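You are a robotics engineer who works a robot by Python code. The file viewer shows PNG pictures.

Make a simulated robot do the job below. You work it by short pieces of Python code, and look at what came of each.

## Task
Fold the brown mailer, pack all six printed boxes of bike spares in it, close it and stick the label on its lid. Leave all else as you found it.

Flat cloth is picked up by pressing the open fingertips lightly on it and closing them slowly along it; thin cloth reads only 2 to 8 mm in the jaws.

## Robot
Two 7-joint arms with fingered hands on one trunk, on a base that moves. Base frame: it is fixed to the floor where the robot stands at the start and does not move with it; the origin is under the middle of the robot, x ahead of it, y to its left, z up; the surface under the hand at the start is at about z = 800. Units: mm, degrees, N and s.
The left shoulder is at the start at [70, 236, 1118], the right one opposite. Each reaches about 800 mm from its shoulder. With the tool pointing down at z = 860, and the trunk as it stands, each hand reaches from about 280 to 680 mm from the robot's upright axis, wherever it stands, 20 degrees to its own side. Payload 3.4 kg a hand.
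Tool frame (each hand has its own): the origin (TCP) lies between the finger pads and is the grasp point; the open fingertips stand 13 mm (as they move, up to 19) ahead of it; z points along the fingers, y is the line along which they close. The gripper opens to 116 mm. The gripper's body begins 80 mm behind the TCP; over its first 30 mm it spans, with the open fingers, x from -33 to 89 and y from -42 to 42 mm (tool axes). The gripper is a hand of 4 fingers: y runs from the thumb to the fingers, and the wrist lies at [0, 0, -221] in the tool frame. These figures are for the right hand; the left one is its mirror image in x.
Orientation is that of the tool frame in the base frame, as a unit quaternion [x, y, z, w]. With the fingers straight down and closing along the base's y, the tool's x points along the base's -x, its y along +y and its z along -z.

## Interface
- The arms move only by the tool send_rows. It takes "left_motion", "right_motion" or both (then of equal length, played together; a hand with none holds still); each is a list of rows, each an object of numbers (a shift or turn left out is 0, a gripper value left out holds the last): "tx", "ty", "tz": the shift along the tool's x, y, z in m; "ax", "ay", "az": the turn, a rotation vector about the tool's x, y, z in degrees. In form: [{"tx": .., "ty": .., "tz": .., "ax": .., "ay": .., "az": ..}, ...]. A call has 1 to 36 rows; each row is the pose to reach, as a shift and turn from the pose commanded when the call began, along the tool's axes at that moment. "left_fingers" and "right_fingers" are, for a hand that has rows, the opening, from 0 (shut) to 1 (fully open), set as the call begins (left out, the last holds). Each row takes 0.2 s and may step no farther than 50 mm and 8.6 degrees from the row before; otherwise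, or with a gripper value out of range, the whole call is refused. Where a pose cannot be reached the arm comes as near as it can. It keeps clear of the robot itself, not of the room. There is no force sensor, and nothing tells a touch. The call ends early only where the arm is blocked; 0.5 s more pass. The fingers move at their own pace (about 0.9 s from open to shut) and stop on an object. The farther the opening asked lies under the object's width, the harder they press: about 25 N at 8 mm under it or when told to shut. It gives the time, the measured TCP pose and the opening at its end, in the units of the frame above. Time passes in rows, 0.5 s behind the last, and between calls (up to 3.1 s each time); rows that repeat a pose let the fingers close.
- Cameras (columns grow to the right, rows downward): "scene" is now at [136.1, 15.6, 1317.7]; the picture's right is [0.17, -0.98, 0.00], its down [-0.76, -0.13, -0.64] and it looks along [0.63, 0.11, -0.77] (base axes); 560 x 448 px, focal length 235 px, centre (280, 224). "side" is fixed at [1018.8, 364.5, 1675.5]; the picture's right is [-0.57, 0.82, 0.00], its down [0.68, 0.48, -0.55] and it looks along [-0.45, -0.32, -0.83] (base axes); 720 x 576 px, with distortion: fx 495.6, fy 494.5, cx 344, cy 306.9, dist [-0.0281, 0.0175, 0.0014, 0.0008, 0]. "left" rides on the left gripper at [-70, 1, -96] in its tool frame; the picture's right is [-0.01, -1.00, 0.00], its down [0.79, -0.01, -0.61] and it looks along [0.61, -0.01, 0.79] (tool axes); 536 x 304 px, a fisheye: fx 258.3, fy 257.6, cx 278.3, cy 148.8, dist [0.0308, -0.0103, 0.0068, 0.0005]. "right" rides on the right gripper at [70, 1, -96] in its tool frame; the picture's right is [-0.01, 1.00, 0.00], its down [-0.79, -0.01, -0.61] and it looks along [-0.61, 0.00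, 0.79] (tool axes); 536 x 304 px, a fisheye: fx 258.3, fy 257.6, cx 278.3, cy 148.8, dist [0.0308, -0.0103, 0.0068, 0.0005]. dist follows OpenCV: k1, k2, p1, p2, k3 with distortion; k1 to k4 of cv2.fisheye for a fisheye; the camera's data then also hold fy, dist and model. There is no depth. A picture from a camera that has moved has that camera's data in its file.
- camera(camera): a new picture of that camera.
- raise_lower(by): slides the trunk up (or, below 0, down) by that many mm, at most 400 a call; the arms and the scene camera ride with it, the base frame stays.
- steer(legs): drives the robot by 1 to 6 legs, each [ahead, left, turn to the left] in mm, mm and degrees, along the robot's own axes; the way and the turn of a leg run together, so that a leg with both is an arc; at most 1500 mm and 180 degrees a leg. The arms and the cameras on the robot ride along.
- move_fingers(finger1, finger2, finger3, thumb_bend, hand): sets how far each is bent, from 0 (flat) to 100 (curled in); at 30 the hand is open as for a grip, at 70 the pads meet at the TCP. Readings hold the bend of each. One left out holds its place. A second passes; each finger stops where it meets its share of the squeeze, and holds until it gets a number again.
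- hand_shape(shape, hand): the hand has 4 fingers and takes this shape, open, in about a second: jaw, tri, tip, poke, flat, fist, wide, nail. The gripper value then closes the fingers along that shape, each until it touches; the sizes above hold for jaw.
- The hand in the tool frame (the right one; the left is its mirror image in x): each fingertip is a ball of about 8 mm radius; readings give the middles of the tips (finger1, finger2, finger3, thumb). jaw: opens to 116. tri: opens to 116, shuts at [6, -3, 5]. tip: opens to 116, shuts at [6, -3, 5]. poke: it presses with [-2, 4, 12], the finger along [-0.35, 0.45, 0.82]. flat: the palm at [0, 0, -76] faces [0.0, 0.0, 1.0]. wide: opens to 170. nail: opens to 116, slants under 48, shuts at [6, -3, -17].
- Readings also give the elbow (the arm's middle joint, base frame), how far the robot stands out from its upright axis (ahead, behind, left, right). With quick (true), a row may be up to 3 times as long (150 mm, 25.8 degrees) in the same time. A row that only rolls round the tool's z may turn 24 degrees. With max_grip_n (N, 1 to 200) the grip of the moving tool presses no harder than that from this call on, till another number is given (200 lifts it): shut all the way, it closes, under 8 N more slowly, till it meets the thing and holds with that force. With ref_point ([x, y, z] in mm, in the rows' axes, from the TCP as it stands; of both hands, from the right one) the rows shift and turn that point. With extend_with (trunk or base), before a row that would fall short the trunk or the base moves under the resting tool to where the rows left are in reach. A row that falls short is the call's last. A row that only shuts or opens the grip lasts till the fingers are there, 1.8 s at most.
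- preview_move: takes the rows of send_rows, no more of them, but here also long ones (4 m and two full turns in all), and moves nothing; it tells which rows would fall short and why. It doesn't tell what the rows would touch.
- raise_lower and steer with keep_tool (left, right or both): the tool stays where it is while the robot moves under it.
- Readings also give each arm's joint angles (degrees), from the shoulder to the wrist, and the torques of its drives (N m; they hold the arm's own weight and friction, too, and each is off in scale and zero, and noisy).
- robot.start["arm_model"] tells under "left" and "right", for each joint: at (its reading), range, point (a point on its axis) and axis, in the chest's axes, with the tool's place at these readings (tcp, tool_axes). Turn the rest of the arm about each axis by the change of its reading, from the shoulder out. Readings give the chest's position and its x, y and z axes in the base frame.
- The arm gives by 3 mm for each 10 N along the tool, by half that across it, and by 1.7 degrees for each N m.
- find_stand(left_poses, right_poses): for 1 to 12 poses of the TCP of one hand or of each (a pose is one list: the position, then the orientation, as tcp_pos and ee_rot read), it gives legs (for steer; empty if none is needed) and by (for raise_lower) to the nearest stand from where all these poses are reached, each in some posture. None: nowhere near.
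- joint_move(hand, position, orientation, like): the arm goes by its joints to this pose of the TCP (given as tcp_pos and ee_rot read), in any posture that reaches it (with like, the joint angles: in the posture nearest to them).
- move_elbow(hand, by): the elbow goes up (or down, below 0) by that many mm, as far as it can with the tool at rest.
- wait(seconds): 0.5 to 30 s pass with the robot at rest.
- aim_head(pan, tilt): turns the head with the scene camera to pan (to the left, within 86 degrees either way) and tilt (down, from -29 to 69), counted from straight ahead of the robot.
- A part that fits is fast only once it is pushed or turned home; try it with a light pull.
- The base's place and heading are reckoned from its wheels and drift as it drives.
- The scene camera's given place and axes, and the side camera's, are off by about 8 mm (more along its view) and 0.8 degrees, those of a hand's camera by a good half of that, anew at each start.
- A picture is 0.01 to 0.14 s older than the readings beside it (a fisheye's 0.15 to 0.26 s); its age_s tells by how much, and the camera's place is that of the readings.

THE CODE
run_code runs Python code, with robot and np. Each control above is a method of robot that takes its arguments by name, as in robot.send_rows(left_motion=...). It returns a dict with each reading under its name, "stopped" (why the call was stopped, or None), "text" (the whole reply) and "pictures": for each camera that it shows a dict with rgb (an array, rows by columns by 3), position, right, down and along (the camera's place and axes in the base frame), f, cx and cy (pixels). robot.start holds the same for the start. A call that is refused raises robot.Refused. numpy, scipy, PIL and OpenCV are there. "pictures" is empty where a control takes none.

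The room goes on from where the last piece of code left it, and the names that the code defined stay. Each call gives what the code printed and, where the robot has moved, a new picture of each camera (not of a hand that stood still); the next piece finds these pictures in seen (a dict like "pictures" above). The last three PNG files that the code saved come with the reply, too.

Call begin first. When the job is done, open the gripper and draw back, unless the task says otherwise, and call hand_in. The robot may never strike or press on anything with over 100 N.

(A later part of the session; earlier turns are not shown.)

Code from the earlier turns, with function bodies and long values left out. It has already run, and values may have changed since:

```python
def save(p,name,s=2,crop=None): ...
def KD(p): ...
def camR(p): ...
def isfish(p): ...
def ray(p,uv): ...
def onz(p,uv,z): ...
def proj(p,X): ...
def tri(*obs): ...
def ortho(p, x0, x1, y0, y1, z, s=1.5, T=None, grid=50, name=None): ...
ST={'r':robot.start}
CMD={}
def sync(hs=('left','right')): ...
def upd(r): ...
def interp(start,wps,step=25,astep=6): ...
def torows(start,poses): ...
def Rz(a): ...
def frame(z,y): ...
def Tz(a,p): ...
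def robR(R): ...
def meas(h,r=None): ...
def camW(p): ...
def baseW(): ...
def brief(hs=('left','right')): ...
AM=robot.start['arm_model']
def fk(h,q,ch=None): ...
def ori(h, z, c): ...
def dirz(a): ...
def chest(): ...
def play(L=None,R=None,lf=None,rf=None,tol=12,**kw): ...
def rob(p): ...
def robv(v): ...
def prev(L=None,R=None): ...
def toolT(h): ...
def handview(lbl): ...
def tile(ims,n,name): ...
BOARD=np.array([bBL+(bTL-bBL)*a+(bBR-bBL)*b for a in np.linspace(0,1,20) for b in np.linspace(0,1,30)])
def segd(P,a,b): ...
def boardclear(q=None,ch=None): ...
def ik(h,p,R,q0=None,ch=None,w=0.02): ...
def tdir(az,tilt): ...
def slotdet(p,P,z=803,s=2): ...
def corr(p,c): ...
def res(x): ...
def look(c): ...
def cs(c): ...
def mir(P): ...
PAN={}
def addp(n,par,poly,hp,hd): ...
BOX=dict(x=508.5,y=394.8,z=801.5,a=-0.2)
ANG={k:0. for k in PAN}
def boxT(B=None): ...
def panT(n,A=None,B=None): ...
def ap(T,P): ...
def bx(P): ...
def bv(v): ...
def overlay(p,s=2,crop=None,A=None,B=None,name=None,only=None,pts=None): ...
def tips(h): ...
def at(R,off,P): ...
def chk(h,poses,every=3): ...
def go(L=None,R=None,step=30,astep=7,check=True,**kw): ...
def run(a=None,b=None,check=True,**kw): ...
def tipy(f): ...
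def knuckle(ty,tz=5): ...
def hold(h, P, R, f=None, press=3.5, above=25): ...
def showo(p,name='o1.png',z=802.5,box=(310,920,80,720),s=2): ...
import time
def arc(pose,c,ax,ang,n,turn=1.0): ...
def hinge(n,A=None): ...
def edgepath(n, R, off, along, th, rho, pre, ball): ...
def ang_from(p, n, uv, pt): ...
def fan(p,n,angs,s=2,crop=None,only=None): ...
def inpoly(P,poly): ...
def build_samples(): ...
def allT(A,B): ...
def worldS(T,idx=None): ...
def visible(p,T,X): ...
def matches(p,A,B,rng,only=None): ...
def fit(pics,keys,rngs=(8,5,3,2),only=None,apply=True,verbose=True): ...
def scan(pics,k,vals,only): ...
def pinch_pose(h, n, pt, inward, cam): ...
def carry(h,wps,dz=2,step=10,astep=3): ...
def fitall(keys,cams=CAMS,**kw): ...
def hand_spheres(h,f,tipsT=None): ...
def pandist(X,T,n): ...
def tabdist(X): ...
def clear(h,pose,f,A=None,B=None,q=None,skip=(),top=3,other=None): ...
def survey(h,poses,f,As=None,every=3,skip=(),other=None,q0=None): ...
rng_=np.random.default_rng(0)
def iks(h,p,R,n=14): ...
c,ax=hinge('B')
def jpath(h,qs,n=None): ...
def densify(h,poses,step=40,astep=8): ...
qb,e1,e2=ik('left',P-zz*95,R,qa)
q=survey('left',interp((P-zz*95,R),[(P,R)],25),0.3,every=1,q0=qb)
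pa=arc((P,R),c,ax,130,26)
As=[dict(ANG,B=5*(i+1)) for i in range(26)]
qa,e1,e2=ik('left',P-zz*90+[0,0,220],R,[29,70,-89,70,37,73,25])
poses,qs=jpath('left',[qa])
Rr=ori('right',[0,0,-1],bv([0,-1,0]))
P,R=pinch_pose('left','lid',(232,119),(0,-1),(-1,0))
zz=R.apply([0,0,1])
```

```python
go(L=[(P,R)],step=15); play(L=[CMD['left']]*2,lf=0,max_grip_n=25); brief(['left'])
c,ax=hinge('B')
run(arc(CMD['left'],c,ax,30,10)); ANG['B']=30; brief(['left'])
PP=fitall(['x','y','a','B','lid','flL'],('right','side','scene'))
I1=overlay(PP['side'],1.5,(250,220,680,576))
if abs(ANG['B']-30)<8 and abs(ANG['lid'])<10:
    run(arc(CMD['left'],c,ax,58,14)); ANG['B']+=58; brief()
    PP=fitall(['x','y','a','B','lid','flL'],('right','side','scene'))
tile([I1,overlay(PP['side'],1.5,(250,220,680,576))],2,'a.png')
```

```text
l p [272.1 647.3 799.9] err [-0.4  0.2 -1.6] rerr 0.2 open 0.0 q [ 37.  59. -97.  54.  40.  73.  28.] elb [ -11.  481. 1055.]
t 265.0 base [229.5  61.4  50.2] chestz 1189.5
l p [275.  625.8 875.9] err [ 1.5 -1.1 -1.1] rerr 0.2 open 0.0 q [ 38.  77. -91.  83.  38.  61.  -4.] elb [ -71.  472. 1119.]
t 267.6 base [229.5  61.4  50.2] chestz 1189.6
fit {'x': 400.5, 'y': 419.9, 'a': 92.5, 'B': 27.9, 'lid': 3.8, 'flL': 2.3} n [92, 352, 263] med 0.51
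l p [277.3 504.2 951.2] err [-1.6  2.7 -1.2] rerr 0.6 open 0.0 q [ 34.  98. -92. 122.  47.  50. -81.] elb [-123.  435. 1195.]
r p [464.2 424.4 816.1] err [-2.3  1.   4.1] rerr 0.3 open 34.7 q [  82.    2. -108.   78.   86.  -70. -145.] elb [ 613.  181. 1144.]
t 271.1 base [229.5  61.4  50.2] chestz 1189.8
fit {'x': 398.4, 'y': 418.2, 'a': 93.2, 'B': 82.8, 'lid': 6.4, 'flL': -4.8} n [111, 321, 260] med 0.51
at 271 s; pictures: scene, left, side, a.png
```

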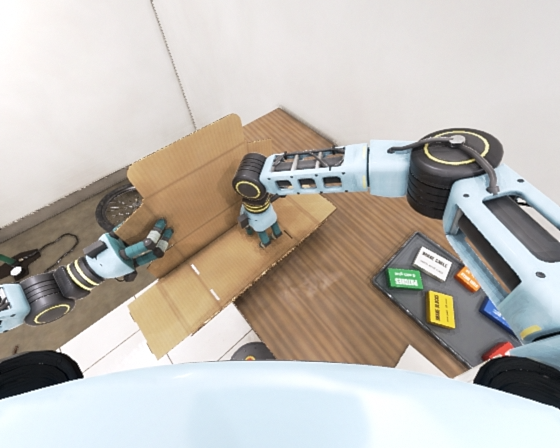

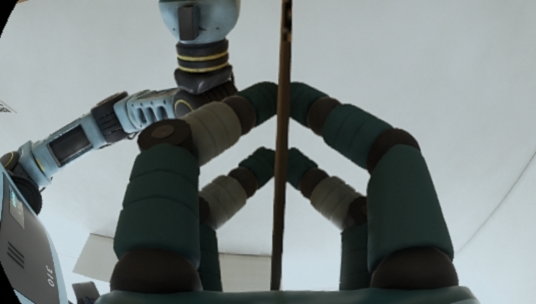

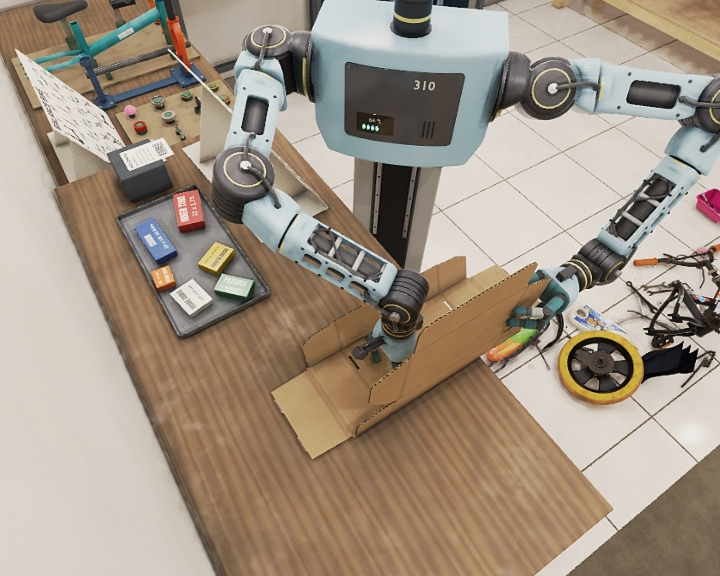

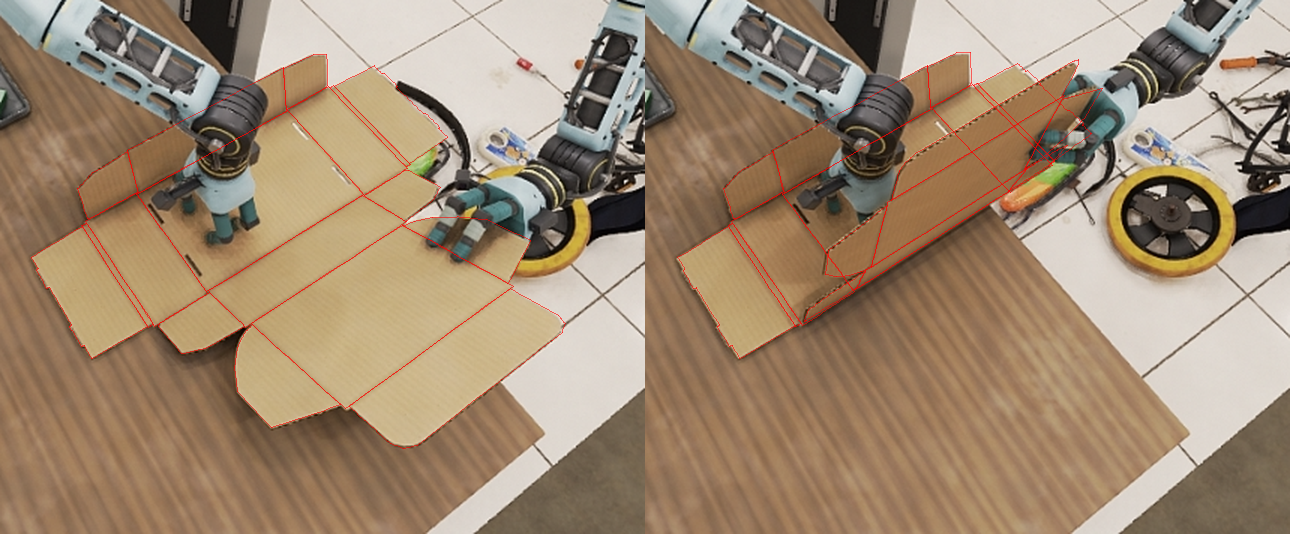

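```python
run(arc(CMD['left'],c,ax,-33,8)); ANG['B']=53; ANG['lid']=2; ANG['flL']=0
go(R=[(CMD['right'][0]+[0,0,25],Rr)])
PP=fitall(['x','y','a','B','lid'],('right','side','scene'))
go(R=[(CMD['right'][0]+[0,0,40],Rr)],rf=0.7)
hold('right',bx([0,-248,0]),Rr,press=4,above=50); brief(['right'])
print(clear('right',CMD['right'],0.7,dict(ANG,B=135),q=ST['r']['right_joint angles'],skip=[('IR','tip','dist'),('table','tip','dist')],top=4))
run(arc(CMD['left'],c,ax,55,12)); ANG['B']=105; ANG['lid']=6;brief(['left'])
PP=fitall(['x','y','a','B','lid'],('right','side','scene'))
tile([overlay(PP['side'],1.5,(250,220,680,576)),overlay(PP['right'],1.5)],2,'a.png')
```

```text
fit {'x': 400.4, 'y': 418.8, 'a': 92.9, 'B': 53.1, 'lid': 2.4} n [119, 388, 270] med 0.54
Traceback (most recent call last):
  File "code48", line 6, in <module>
    hold('right',bx([0,-248,0]),Rr,press=4,above=50); brief(['right'])
    ~~~~^^^^^^^^^^^^^^^^^^^^^^^^^^^^^^^^^^^^^^^^^^^^
  File "code27", line 12, in hold
    a={('L' if h=='left' else 'R'):[(P+[0,0,14-press],R)]}; go(**a,step=10)
                                                            ~~^^^^^^^^^^^^^
  File "code26", line 13, in go
    return run(a,b,check,**kw)
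  File "code26", line 19, in run
    if w[0]>2 or w[1]>1.5 or cl<20: raise RuntimeError('plan fails %s %s clear %.0f q %s'%(h,np.round(w,1),cl,q.round(0)))
                                    ^^^^^^^^^^^^^^^^^^^^^^^^^^^^^^^^^^^^^^^^^^^^^^^^^^^^^^^^^^^^^^^^^^^^^^^^^^^^^^^^^^^^^^
RuntimeError: plan fails right [2.8 2. ] clear 60 q [  81.   14. -107.   62.   90.  -68. -171.]
at 277 s; pictures: scene, right, left, side
```

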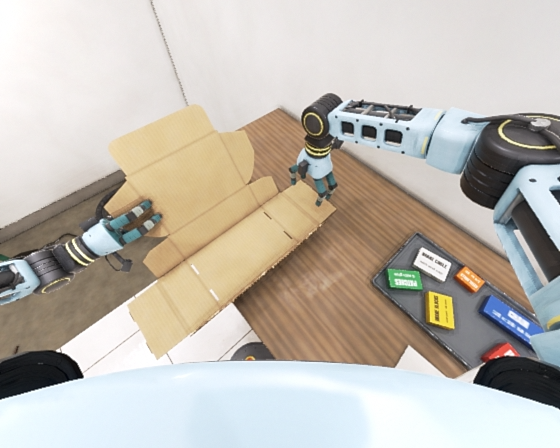

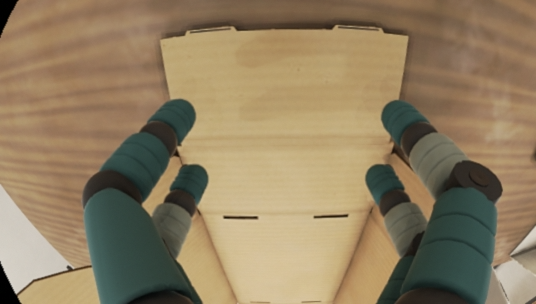

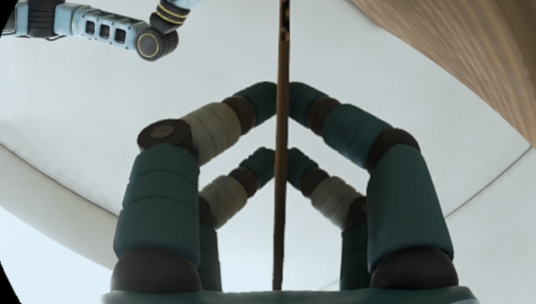

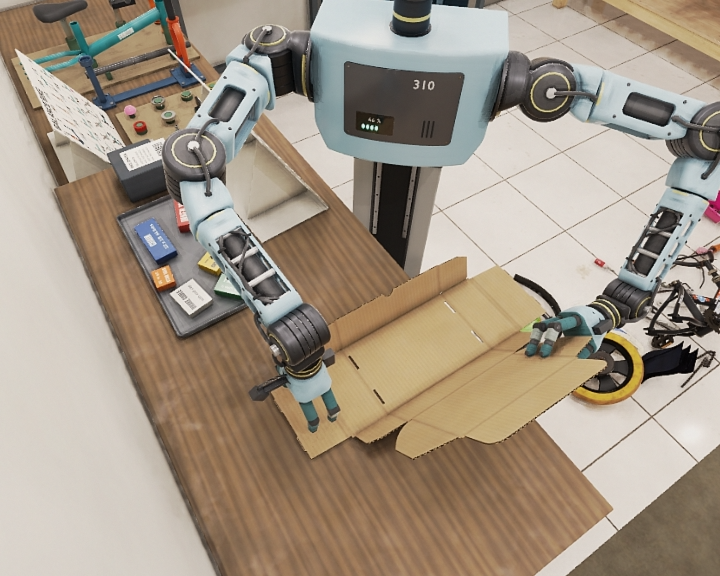

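```python
Rr2=Rz(-14)*Rr
hold('right',bx([0,-251,0]),Rr2,f=0.6,press=4,above=40); brief(['right'])
print(clear('right',CMD['right'],0.6,dict(ANG,B=135),q=ST['r']['right_joint angles'],skip=[('IR','tip','dist'),('TR','tip','dist'),('SR','tip','dist'),('table','tip','dist')],top=4))
run(arc(CMD['left'],c,ax,55,12)); ANG['B']=105; ANG['lid']=6;brief(['left'])
PP=fitall(['x','y','a','B','lid'],('right','side','scene'))
tile([overlay(PP['side'],1.5,(250,220,680,576)),overlay(PP['right'],1.5)],2,'a.png')
```

```text
r p [650.5 433.4 815.1] err [-0.6  2.   3.6] rerr 0.3 open 68.1 q [  79.   14. -102.   59.   88.  -72. -162.] elb [ 656.  139. 1133.]
t 279.8 base [229.5  61.4  50.2] chestz 1191.2
[(25, 'flR', 'palm'), (32, 'eBR', 'dist'), (38, 'eFR', 'dist'), (47, 'IR', 'prox')]
l p [279.8 444.5 944.2] err [-1.6 -0.2  0.8] rerr 0.2 open 0.4 q [  22.   96.  -88.  129.   53.   51. -119.] elb [-116.  440. 1190.]
t 282.8 base [229.5  61.4  50.2] chestz 1191.1
fit {'x': 399.2, 'y': 418.1, 'a': 93.0, 'B': 105.5, 'lid': 6.4} n [93, 268, 337] med 0.50
at 283 s; pictures: scene, right, left, side, a.png
```

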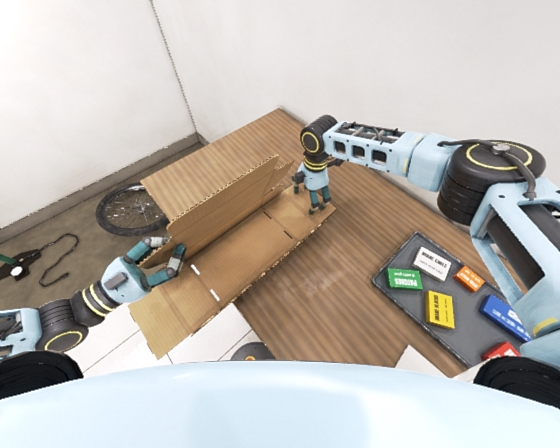

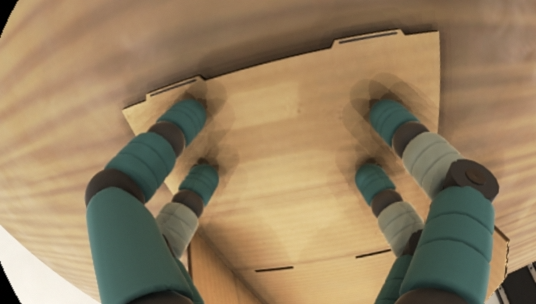

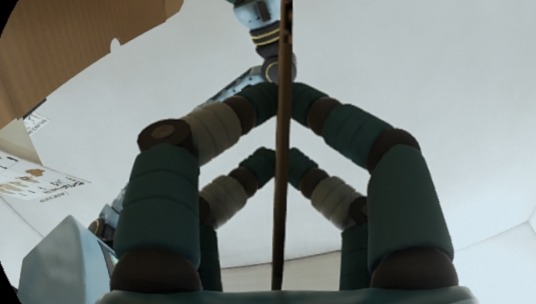

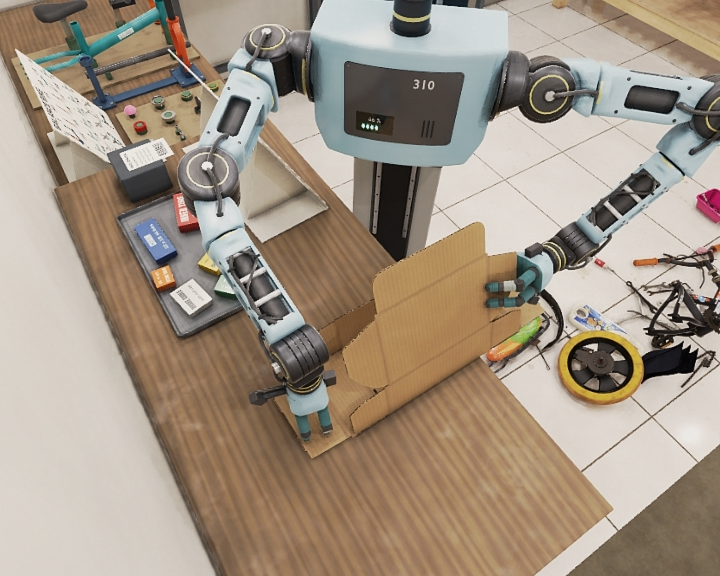

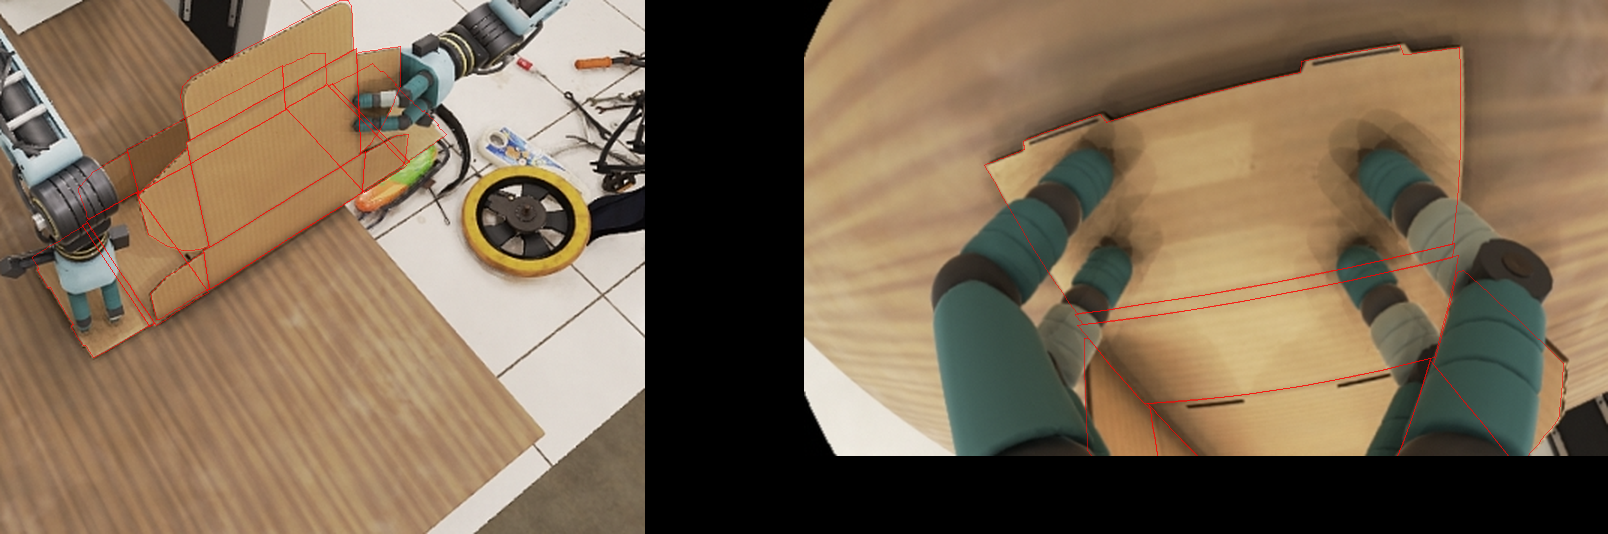

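```python
c,ax=hinge('B')
run(arc(CMD['left'],c,ax,23,7)); ANG['B']=128; brief(['left'])
PP=fitall(['x','y','a','B','lid'],('right','side','scene')); I1=overlay(PP['side'],1.5,(250,170,680,526))
run(arc(CMD['left'],c,ax,-41,9)); ANG['B']=88; ANG['lid']=0
play(L=[CMD['left']]*3,lf=0.5)
PP=fitall(['x','y','a','B','lid'],('right','side','scene')); fit(list(PP.values()),['tuck','flL','flR','eBL','eBR'],apply=False)
tile([I1,overlay(PP['side'],1.5,(250,170,680,526))],2,'a.png')
```

```text
l p [283.  393.1 913.3] err [-1.1  0.   0.1] rerr 0.3 open 0.4 q [  18.   89.  -93.  129.   55.   53. -155.] elb [-112.  445. 1159.]
t 284.8 base [229.5  61.4  50.2] chestz 1191.1
fit {'x': 399.8, 'y': 418.6, 'a': 93.0, 'B': 127.0, 'lid': 7.5} n [98, 262, 319] med 0.45
fit {'x': 399.8, 'y': 418.6, 'a': 92.7, 'B': 84.6, 'lid': 1.9} n [89, 332, 328] med 0.50
fit {'tuck': -0.0, 'flL': 0.0, 'flR': 0.2, 'eBL': -1.4, 'eBR': 0.2} n [90, 332, 328] med 0.50
at 290 s; pictures: scene, left, side, a.png
```

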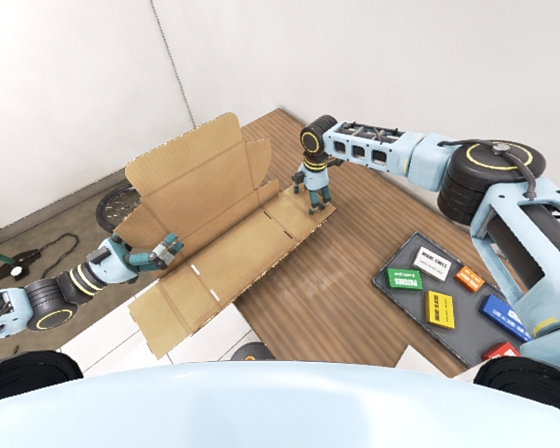

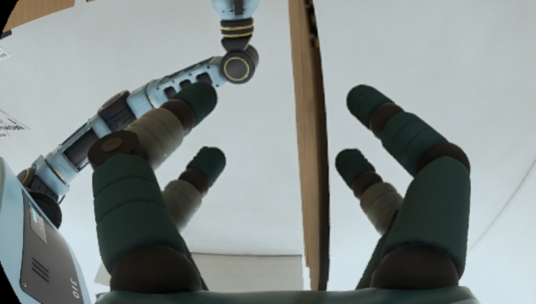

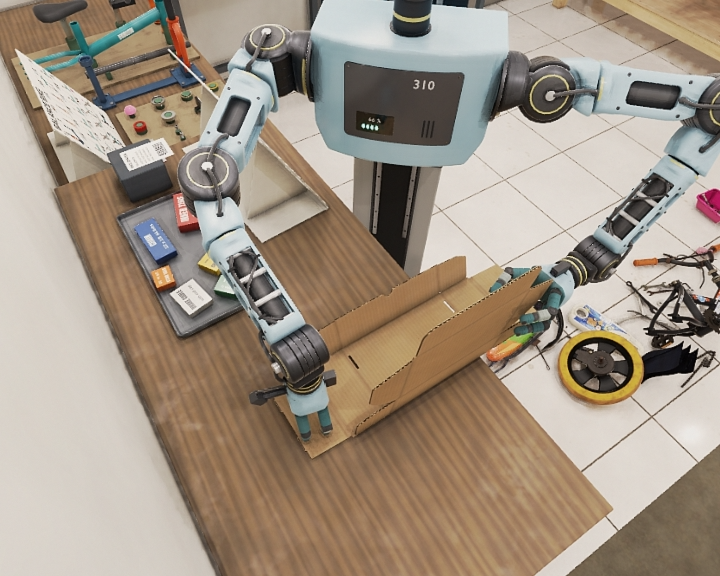

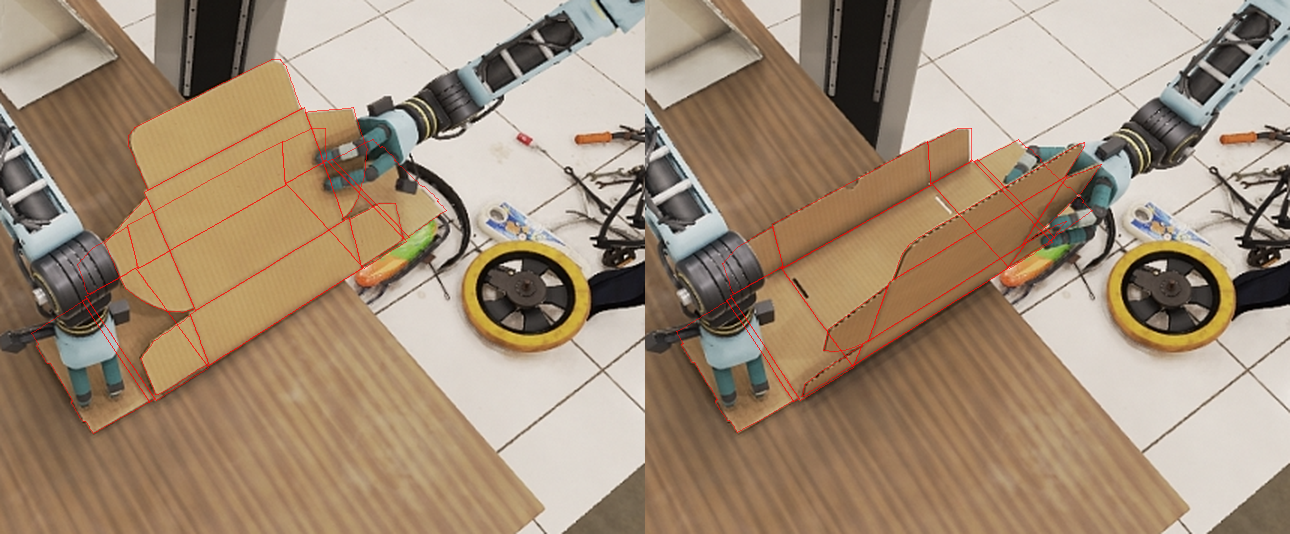

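```python
play(L=[CMD['left']]*2,lf=0)
run(arc(CMD['left'],c,ax,45.5,11)); ANG['B']=132; ANG['lid']=7; brief(['left'])
PP=fitall(['x','y','a','B','lid'],('right','side','scene'))
run(arc(CMD['left'],c,ax,-44,10)); ANG['B']=89; ANG['lid']=0
play(L=[CMD['left']]*3,lf=0.4)
p,R=CMD['left']; go(L=[(p-R.apply([0,0,95]),R)],step=20); brief(['left'])
PP=fitall(['x','y','a','B','lid','F'])
tile([overlay(PP['left'],1.5),overlay(PP['side'],1.5,(250,170,680,526))],2,'a.png')
```

```text
l p [284.3 384.9 903.9] err [-0.3  0.2 -1.1] rerr 0.1 open 1.4 q [  16.   87.  -93.  128.   55.   53. -161.] elb [-107.  444. 1145.]
t 295.8 base [229.5  61.4  50.2] chestz 1191.2
fit {'x': 399.4, 'y': 418.8, 'a': 93.2, 'B': 132.6, 'lid': 4.5} n [95, 257, 301] med 0.47
l p [183.4 481.9 949.2] err [-0.9 -0.8 -1.9] rerr 0.5 open 46.4 q [ 20. 106. -92. 118.  43.  69. -88.] elb [-125.  424. 1235.]
t 302.2 base [229.5  61.4  50.2] chestz 1193.6
fit {'x': 399.5, 'y': 417.3, 'a': 93.0, 'B': 90.4, 'lid': 1.5, 'F': 71.5} n [3, 95, 367, 368] med 0.51
at 302 s; pictures: scene, left, side, a.png
```

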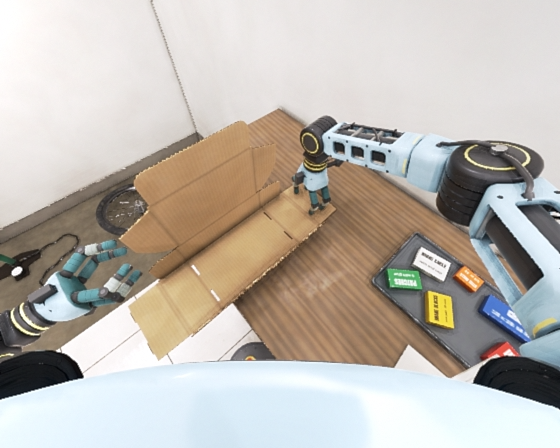

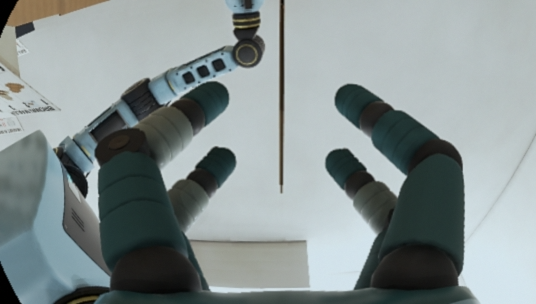

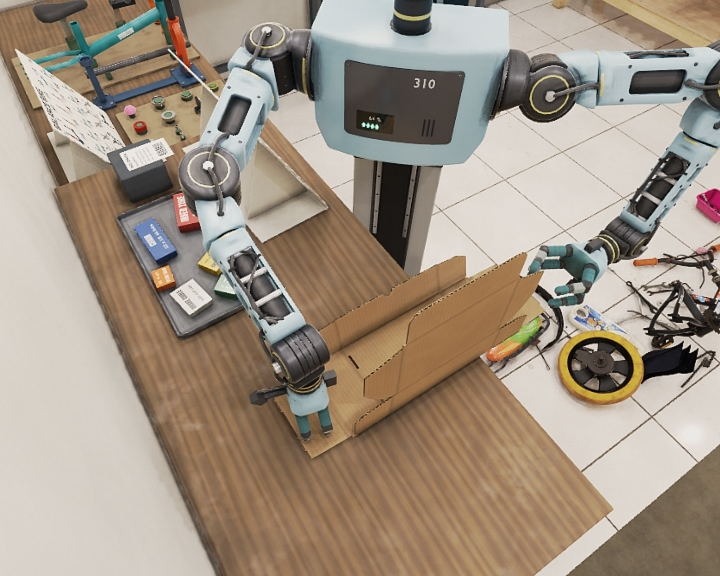

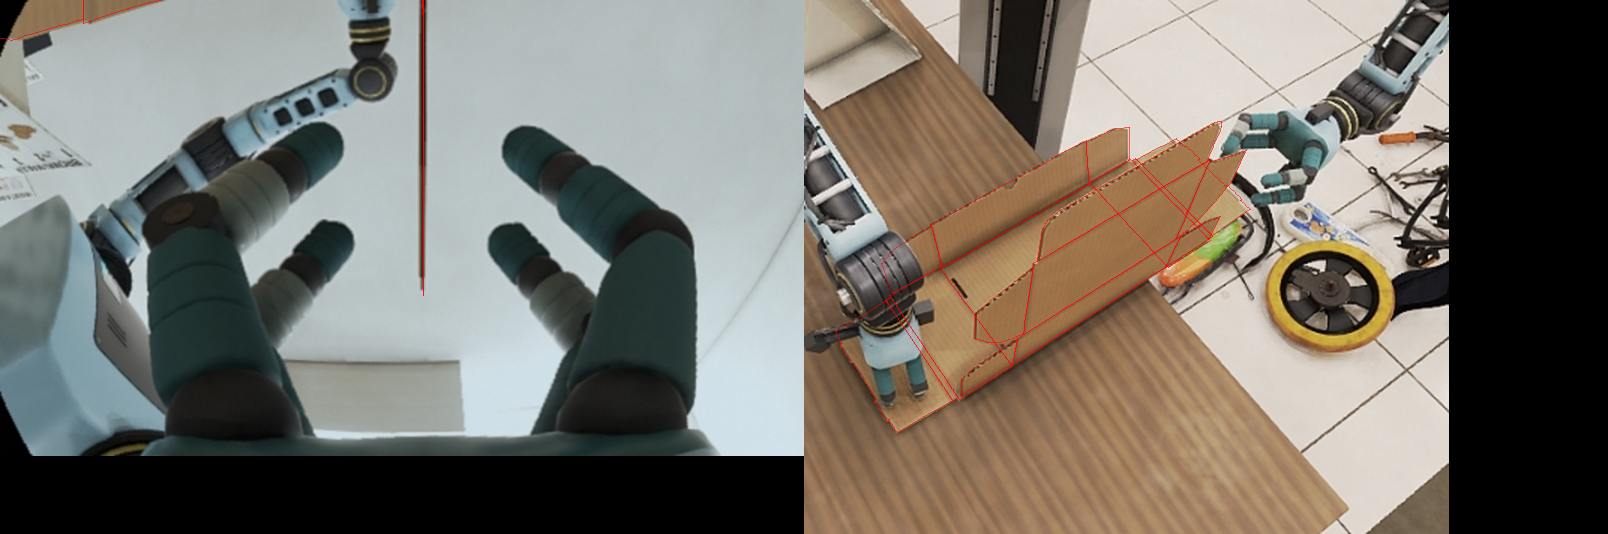

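```python
P,R=pinch_pose('left','lid',(232,119),(0,-1),(-1,0))
c,ax=hinge('lid'); pa=arc((P,R),c,ax,-62,14); As=[dict(ANG,lid=1.5-62*(i+1)/14) for i in range(14)]
survey('left',pa,0.0,As,every=5,skip=[('lid','tip','dist'),('flL','tip','dist')])
```

```text
0 e 0.0 0.0 [ 25.  97. -85. 122.  49.  51. -84.] [(7, 'eBL', 'cam'), (11, 'flL', 'palm'), (45, 'B', 'tip')]
5 e 0.0 0.0 [ 26.  95. -82. 117.  47.  52. -57.] [(5, 'eBL', 'cam'), (11, 'flL', 'palm'), (45, 'B', 'tip')]
10 e 0.0 0.0 [ 26.  91. -81. 110.  45.  53. -30.] [(3, 'eBL', 'cam'), (11, 'flL', 'palm'), (45, 'B', 'tip')]
13 e 0.0 0.0 [ 26.  88. -82. 105.  43.  54. -16.] [(2, 'eBL', 'cam'), (11, 'flL', 'palm'), (45, 'B', 'tip')]
at 302 s; pictures: none, as the robot has not moved
```

```python
P,R=pinch_pose('left','lid',(265,120),(0,-1),(-1,0)); zz=R.apply([0,0,1])
pa=arc((P,R),c,ax,-64,14)
survey('left',pa,0.0,As,every=13,skip=[('lid','tip','dist'),('flL','tip','dist')])
go(L=[(P-zz*90,R),(P,R)],step=20); play(L=[CMD['left']]*2,lf=0)
run(pa[:7]); ANG['lid']=-28; PP=fitall(['x','y','a','B','lid'],('right','side','scene')); brief(['left'])
if ANG['lid']<-15:
    run(pa[7:]); ANG['lid']=-57; PP=fitall(['x','y','a','B','lid'],('right','side','scene')); brief(['left'])
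    I1=overlay(PP['side'],1.5,(250,220,680,576))
    run(arc(CMD['left'],c,ax,44,9)); ANG['lid']=-18
    play(L=[CMD['left']]*3,lf=0.5)
    p,R=CMD['left']; go(L=[(p-R.apply([0,0,95]),R)],step=20)
    PP=fitall(['x','y','a','B','lid','F'])
    tile([I1,overlay(PP['side'],1.5,(250,220,680,576))],2,'a.png')
```

```text
0 e 0.0 0.0 [ 26. 103. -82. 128.  50.  50. -81.] [(12, 'flL', 'palm'), (27, 'tuck', 'tip'), (35, 'eBL', 'cam')]
13 e 0.0 0.0 [ 29.  88. -81. 102.  40.  54.  -7.] [(10, 'flL', 'palm'), (26, 'eBL', 'cam'), (26, 'tuck', 'tip')]
fit {'x': 401.1, 'y': 409.3, 'a': 94.8, 'B': 76.4, 'lid': -14.0} n [100, 332, 342] med 0.50
l p [269.7 547.2 970.1] err [-3.1  2.9 -1.2] rerr 0.4 open 1.1 q [ 23.  99. -75. 117.  46.  52. -46.] elb [-118.  440. 1209.]
t 309.2 base [229.5  61.4  50.2] chestz 1193.6
at 309 s; pictures: scene, left, side
```

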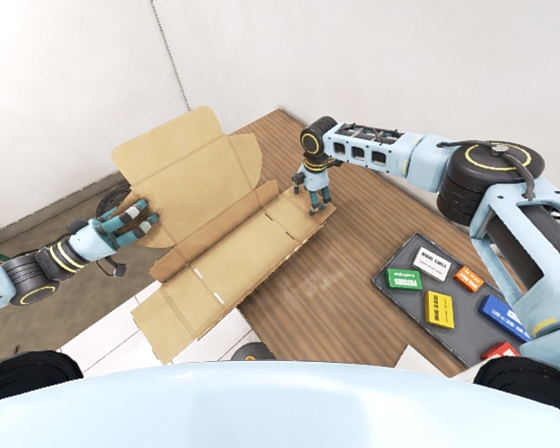

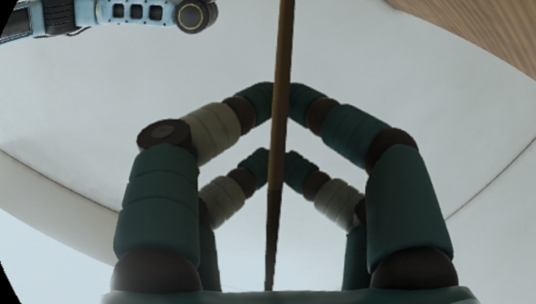

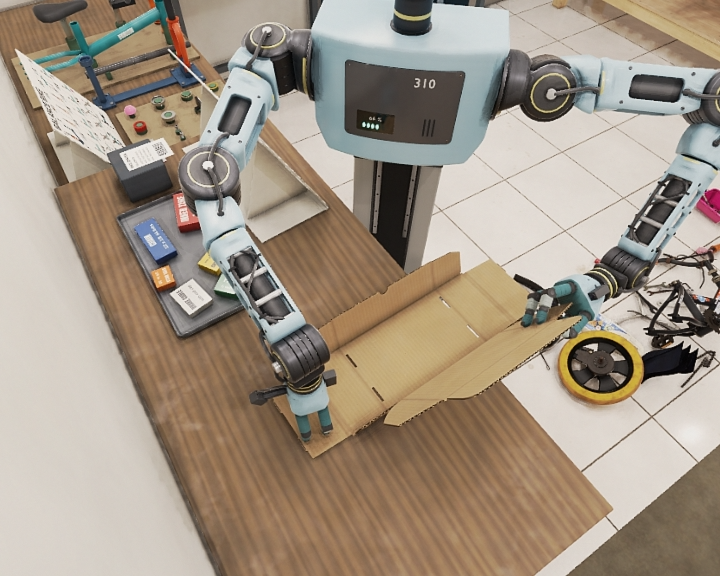

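```python
run(pa[:6][::-1]+[(P,R)]); ANG['lid']=0; ANG['B']=90
play(L=[CMD['left']]*3,lf=0.5)
p,R=CMD['left']; go(L=[(p-R.apply([0,0,95]),R)],step=20)
PP=fitall(['x','y','a','B','lid','F'],rngs=(10,8,5,3,2)); brief()
overlay(PP['side'],2,(250,170,680,526),name='a.png')
```

```text
fit {'x': 399.8, 'y': 410.5, 'a': 94.6, 'B': 87.1, 'lid': 0.9, 'F': 70.9} n [21, 98, 368, 395] med 0.52
l p [179.6 484.2 983.8] err [-1.3  1.1 -1.6] rerr 0.3 open 57.4 q [ 19. 114. -89. 124.  43.  69. -84.] elb [-125.  407. 1271.]
r p [650.6 433.7 816.7] err [-0.5  2.4  5.2] rerr 0.3 open 69.8 q [  79.   14. -102.   58.   88.  -72. -162.] elb [ 655.  143. 1134.]
t 314.7 base [229.5  61.4  50.2] chestz 1193.6
at 315 s; pictures: scene, left, side, a.png
```

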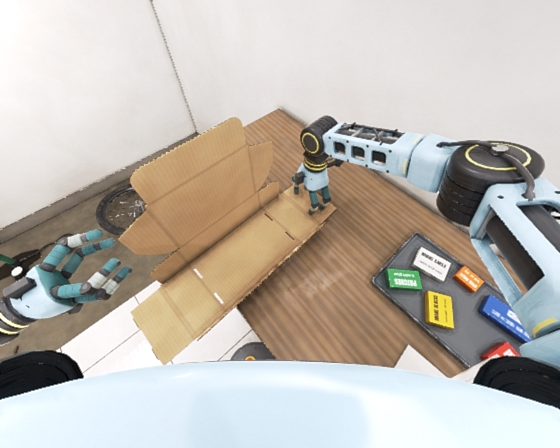

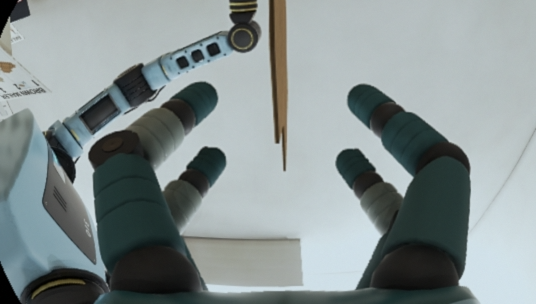

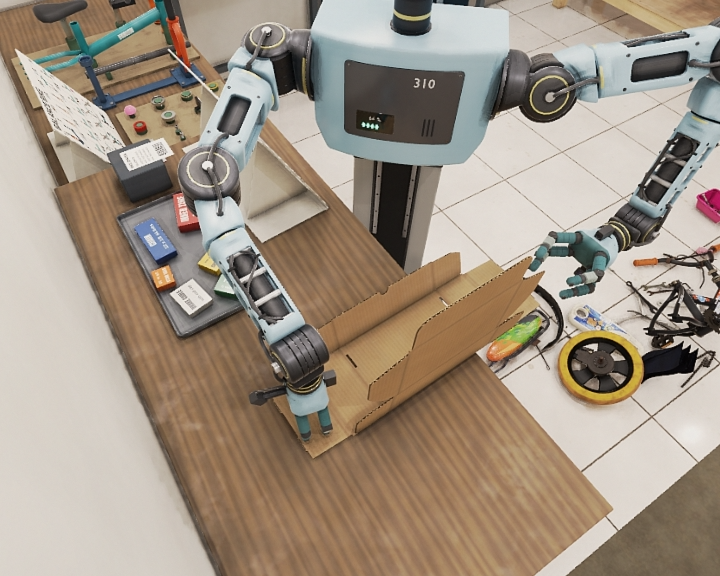

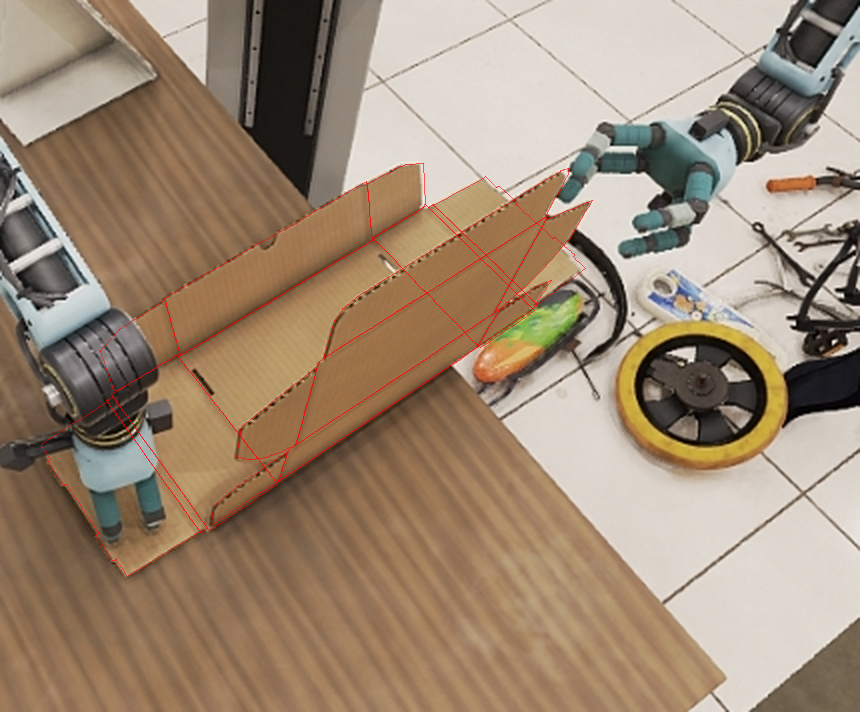

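```python
def push_pose(h,n,pt,R,f,A,side=-1,gap=0,off=(0,0,5),B=None):
    T=panT(n,A,B); nrm=T[:3,2]*side; S,G=hand_spheres(h,f); m=np.isin(G,['tip','dist','prox']); S=S[m]
    p=ap(T,[*pt,0])+nrm*70-R.apply(off)
    for it in range(40):
        d=(pandist(R.apply(S[:,:3])+p,T,n)-S[:,3]).min()
        if d<0.05: break
        p=p-nrm*d
    return p+nrm*gap,R
def bori(h,az,tilt,cam):
    # fingers toward box azimuth az, tilt from straight down; camera toward box vector cam
    return ori(h,bv(tdir(az,tilt)),bv(np.array(cam,float)))
angs=np.arange(72,131,4.); As=[dict(ANG,F=a) for a in angs]
pf=[push_pose('left','F',(-81-62,40),bori('left',-25,np.interp(a,[72,130],[45,35]),(0,1,0)),0,A) for a,A in zip(angs,As)]
pre=(pf[0][0]+bv([-25,0,10]),pf[0][1])
way=[([230,430,1010],bori('left',-70,60,(0,1,-1))),(pre[0]+[-20,0,90],pre[1]),pre]
path=interp(CMD['left'],way)
q=survey('left',path,0.0,every=3)
survey('left',pf,0.0,As,every=4,q0=q,other=(CMD['right'],0.6))
```

```text
0 e 0.0 0.0 [ 19. 118. -90. 130.  46.  63. -88.] [(5, 'flL', 'tip'), (73, 'lid', 'tip'), (83, 'tuck', 'tip')]
3 e 11.1 4.8 [ 25. 127. -92. 143.  51.  47. -94.] [(10, 'flL', 'tip'), (55, 'lid', 'tip'), (63, 'tuck', 'tip')]
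6 e 44.5 19.1 [ 34. 127. -93. 143.  43.  37. -85.] [(26, 'flL', 'dist'), (52, 'lid', 'tip'), (57, 'tuck', 'tip')]
9 e 68.5 30.9 [ -65.   80.  -25.  143.   80.   59. -171.] [(82, 'flL', 'dist'), (92, 'lid', 'dist'), (94, 'tuck', 'dist')]
12 e 31.1 13.3 [ -65.   -7.  -67.  143.  -98.  -64. -100.] [(74, 'F', 'tip'), (77, 'eFL', 'tip'), (147, 'base', 'tip')]
15 e 0.0 0.0 [ -65.  -12.  -72.  136. -100.  -70. -109.] [(71, 'F', 'tip'), (86, 'eFL', 'tip'), (135, 'table', 'tip')]
18 e 0.0 0.0 [ -61.  -13.  -61.  128.  -92.  -65. -102.] [(25, 'F', 'tip'), (63, 'eFL', 'tip'), (68, 'table', 'tip')]
19 e 0.0 0.0 [-59. -13. -57. 124. -91. -64. -99.] [(24, 'F', 'dist'), (45, 'table', 'tip'), (62, 'eFL', 'dist')]
0 e 0.0 0.0 [ -58.  -14.  -53.  126.  -86.  -61. -103.] [(0, 'F', 'dist'), (35, 'table', 'tip'), (51, 'eFL', 'dist')]
4 e 0.0 0.0 [ -58.  -16.  -52.  130.  -80.  -61. -111.] [(0, 'F', 'dist'), (46, 'table', 'tip'), (49, 'base', 'tip')]
8 e 0.0 0.0 [ -56.  -20.  -49.  133.  -74.  -63. -119.] [(0, 'F', 'tip'), (47, 'base', 'tip'), (50, 'table', 'tip')]
12 e 0.0 0.0 [ -53.  -22.  -46.  135.  -67.  -65. -125.] [(0, 'F', 'tip'), (44, 'base', 'tip'), (48, 'table', 'tip')]
14 e 0.0 0.0 [ -50.  -22.  -43.  135.  -63.  -68. -127.] [(0, 'F', 'tip'), (41, 'base', 'tip'), (45, 'table', 'tip')]
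at 315 s; pictures: none, as the robot has not moved
```

```python
def opening(h): return float(np.clip(ST['r'][h+'_opening']/116,0,1))
def armspheres(h,q,f,ch=None):
    p,R,pts=fk(h,q,ch); S,G=hand_spheres(h,f); X=R.apply(S[:,:3])+p
    E=np.r_[np.linspace(pts[5],pts[3],8)[1:],np.linspace(pts[3],pts[1],6)]
    return np.r_[X,E],np.r_[S[:,3],np.full(7,44),np.full(6,52)],p,R
EXTRA=[]   # (centre, half sizes, yaw) boxes to keep off
def boxd(X,c,hs,yaw=0):
    L=np.abs(Rz(-yaw).apply(X-np.array(c,float)))-np.array(hs,float); return np.linalg.norm(np.maximum(L,0),axis=1)+np.minimum(L.max(1),0)
def mkfree(h,f,usebox=True):
    T=allT(ANG,BOX); o='left' if h=='right' else 'right'; ch=chest()
    X2,r2,_,_=armspheres(o,ST['r'][o+'_joint angles'],opening(o),ch); X2=X2[::2];r2=r2[::2]+4
    bw=baseW(); cc=rob([0,0,ch[0][2]-20]); col=rob([-150,0,600]); hd=rob([60,0,ch[0][2]+190])
    def d(q):
        X,r_,p,R=armspheres(h,q,f,ch); m=min((tabdist(X)-r_).min(),((915-0.051*(X[:,1]-100)-X[:,0])-r_).min())
        m=min(m,(boxd(X,[705,-25,815],[115,195,32],3)-r_).min(),(boxd(X,[745,-340,850],[75,60,60],3)-r_).min())
        for e in EXTRA: m=min(m,(boxd(X,*e)-r_).min())
        m=min(m,(boxd(X[:-4],cc,[125,165,125],bw[2])-r_[:-4]).min(),(boxd(X,col,[95,85,600],bw[2])-r_)[:-4].min(),(np.linalg.norm(X-hd,axis=1)-r_-100)[:-4].min()+20)
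        m=min(m,(np.linalg.norm(X[:,None]-X2[None],axis=2)-r2[None]-r_[:,None]).min())
        if h=='right' or X[:,1].min()<120: m=min(m,(np.linalg.norm(X[:,None]-BOARD[None,::3],axis=2).min(1)-r_).min())
        if usebox:
            for n in PAN:
                cen=ap(T[n],PAN[n]['poly'].mean(0)); near=np.linalg.norm(X-cen,axis=1)<160+r_+45
                if near.any(): m=min(m,(pandist(X[near],T[n],n)-r_[near]).min())
        return m
    return d
def plan(h,qg,f=None,margin=25,tmax=60):
    f=opening(h) if f is None else f; d=mkfree(h,f); q0=np.array(ST['r'][h+'_joint angles'],float); qg=np.array(qg,float)
    rg=np.array(AM[h]['range']); d0,dg=d(q0),d(qg); W=np.array([1,1,.7,.8,.4,.5,.2])
    def need(q): return min(margin,d0-1+.6*np.abs((q-q0)*W).max(),dg-1+.6*np.abs((q-qg)*W).max())
    def seg(a,b):
        n=int(max(2,np.abs((b-a)*W).max()/2)); ts=np.linspace(0,1,n+1)[1:]
        return all(d(a+(b-a)*t)>=need(a+(b-a)*t) for t in rng_.permutation(ts))
    if seg(q0,qg): return [qg]
    Ta,Tb=[(q0,-1)],[(qg,-1)]; t0=time.time(); sw=False
    lo=np.maximum(np.minimum(q0,qg)-[40,40,25,40,25,45,40],rg[:,0]+4); hi=np.minimum(np.maximum(q0,qg)+[40,40,25,40,25,45,40],rg[:,1]-4)
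    def ext(Tr,q):
        i=int(np.argmin([np.linalg.norm((n[0]-q)*W) for n in Tr])); a=Tr[i][0]; L=np.linalg.norm((q-a)*W); b=q if L<20 else a+(q-a)*20/L
        if seg(a,b): Tr.append((b,i)); return 2 if L<20 else 1
        return 0
    while time.time()-t0<tmax:
        if ext(Ta,rng_.uniform(lo,hi)):
            s_=1
            while s_==1: s_=ext(Tb,Ta[-1][0])
            if s_==2:
                def tr(Tr):
                    o=[];i=len(Tr)-1
                    while i>=0: o.append(Tr[i][0]); i=Tr[i][1]
                    return o
                P=tr(Ta)[::-1]+tr(Tb)[1:]
                if sw: P=P[::-1]
                out=[];i=0
                while i<len(P)-1:
                    j=len(P)-1
                    while j>i+1 and not seg(P[i],P[j]): j-=1
                    out.append(P[j]); i=j
                return out
        Ta,Tb=Tb,Ta; sw=not sw
    raise RuntimeError('no path d0 %.0f dg %.0f'%(d0,dg))
QH={'left':np.array([62,40,-88,115,55,-85,-80.]),'right':np.array([82,25,-100,95,85,-75,-80.])}
def moveto(h,pose,like=None,f=None,margin=25):
    P,R=np.array(pose[0],float),pose[1]
    qg,e1,e2=ik(h,P,R,like if like is not None else ST['r'][h+'_joint angles'])
    if e1>1.5 or e2>1: raise RuntimeError('no ik %.1f %.1f %s'%(e1,e2,qg.round(0)))
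    if f is not None and abs(f-opening(h))>.05: play(**{('L' if h=='left' else 'R'):[CMD[h]]*2,('lf' if h=='left' else 'rf'):f})
    qs=plan(h,qg,f,margin)
    for q in qs:
        poses,_=jpath(h,[q]); path=[]; last=CMD[h]
        if q is qs[-1]: poses[-1]=(P,R)
        for i,ps in enumerate(poses):
            nx=poses[i+1] if i+1<len(poses) else None
            if nx is None or np.linalg.norm(nx[0]-last[0])>35 or np.degrees((nx[1]*last[1].inv()).magnitude())>8: path.append(ps); last=ps
        play(**{('L' if h=='left' else 'R'):interp(CMD[h],path,45,8.4)})
    dq=np.array(ST['r'][h+'_joint angles'])-qg
    if abs(dq).max()>25: print('posture differs',dq.round(0))
t0=time.time()
P,R=pinch_pose('left','F',(-81-57,0),(1,0),(0,1)); zz=R.apply([0,0,1])
r=upd(robot.raise_lower(by=25,keep_tool='both')); sync(['left']); brief()
qg,e1,e2=ik('left',P-zz*60,R,[62,12,-90,123,53,-112,-34]); print(qg,e1,e2,mkfree('left',.4)(qg))
print(plan('left',qg,0.4),time.time()-t0)
```

```text
l p [180.3 484.2 984.5] err [0. 0. 0.] rerr 0.0 open 57.4 q [ 19. 109. -91. 120.  43.  69. -86.] elb [-126.  418. 1274.]
r p [650.6 433.7 816.4] err [-0.5  2.4  4.9] rerr 0.2 open 69.0 q [  77.   12. -104.   54.   89.  -69. -164.] elb [ 646.  148. 1148.]
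t 316.0 base [229.5  61.4  50.2] chestz 1215.1
[  63.57    9.68  -91.32  119.55   55.06 -114.5   -29.78] 0.000845520286581231 0.0006315359810084296 1.5298470906964283
[array([  7.49, 108.57, -89.81,  98.57,  41.16, -15.27, -77.23]), array([  -7.78,   66.  , -109.15,   97.03,   43.17,   90.66,  -46.59]), array([  3.13,  35.35, -92.76, 124.67,  63.86,  43.61, -52.74]), array([ 33.41,  28.37, -85.18, 112.05,  52.4 , -20.8 , -58.89]), array([ 37.34,   0.52, -83.27, 109.18,  53.87, -73.31, -63.83]), array([  63.57,    9.68,  -91.32,  119.55,   55.06, -114.5 ,  -29.78])] 6.001463890075684
at 316 s; pictures: scene, side
```

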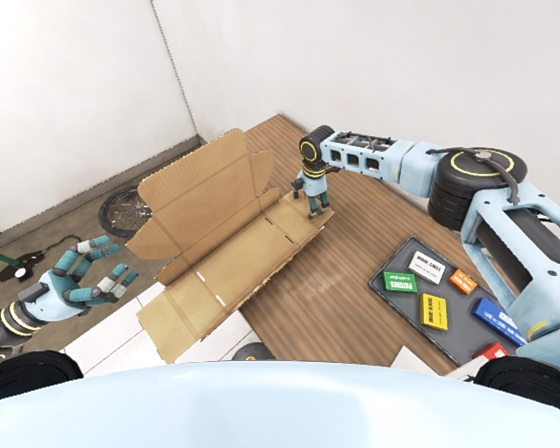

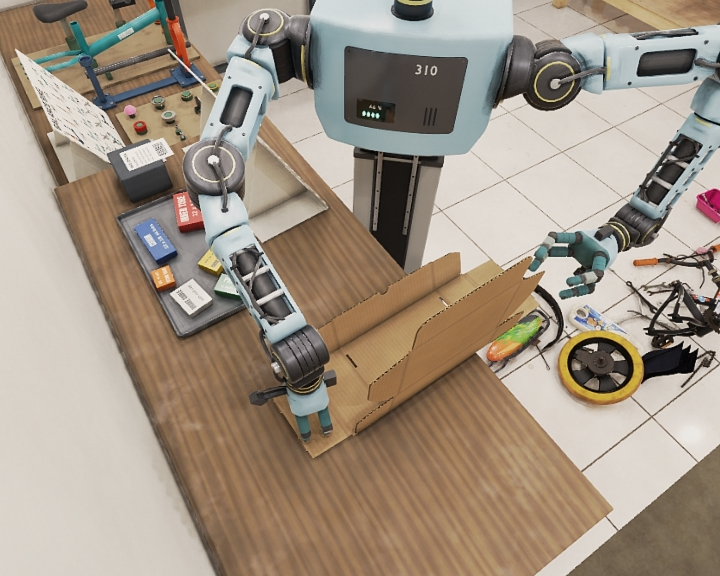

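```python
go(R=[(CMD['right'][0]+[0,0,40],CMD['right'][1])])
PP=fitall(['x','y','a','B','F'],('right','side','scene'))
# left hand a little farther out
p,R=CMD['left']; go(L=[(p+[-40,20,-40],R)])
P,R=pinch_pose('right','F',(-81-57,-45),(1,0),(0,-1)); zz=R.apply([0,0,1])
moveto('right',(P-zz*65,R),f=0.4); brief(['right'])
go(R=[(P,R)],step=20); play(R=[CMD['right']]*2,rf=0,max_grip_n=20)
carry('right',[(440,415,80),(462,420,58)]); brief(['right'])
PP=fitall(['x','y','a','F','B'],rngs=(12,8,5,3,2))
overlay(PP['side'],1.6,(150,170,650,576),name='a.png')
```

```text
fit {'x': 401.0, 'y': 410.8, 'a': 94.8, 'B': 87.1, 'F': 70.7} n [126, 381, 403] med 0.50
r p [455.5 294.9 916.6] err [-0.5  1.2 -0.1] rerr 0.1 open 46.1 q [  88.   35. -109.  135.   57.  -68. -117.] elb [ 712.   59. 1199.]
t 322.8 base [229.5  61.4  50.2] chestz 1216.6
r p [447.4 312.1 854.9] err [ 0.1  0.6 -0.4] rerr 0.2 open 0.9 q [  73.   21. -108.  122.   44.  -83.  -78.] elb [ 671.  109. 1133.]
t 330.2 base [229.5  61.4  50.2] chestz 1219.0
fit {'x': 466.6, 'y': 418.0, 'a': 55.5, 'F': 70.9, 'B': 86.2} n [2, 127, 355, 328] med 0.43
at 330 s; pictures: scene, right, left, side, a.png
```

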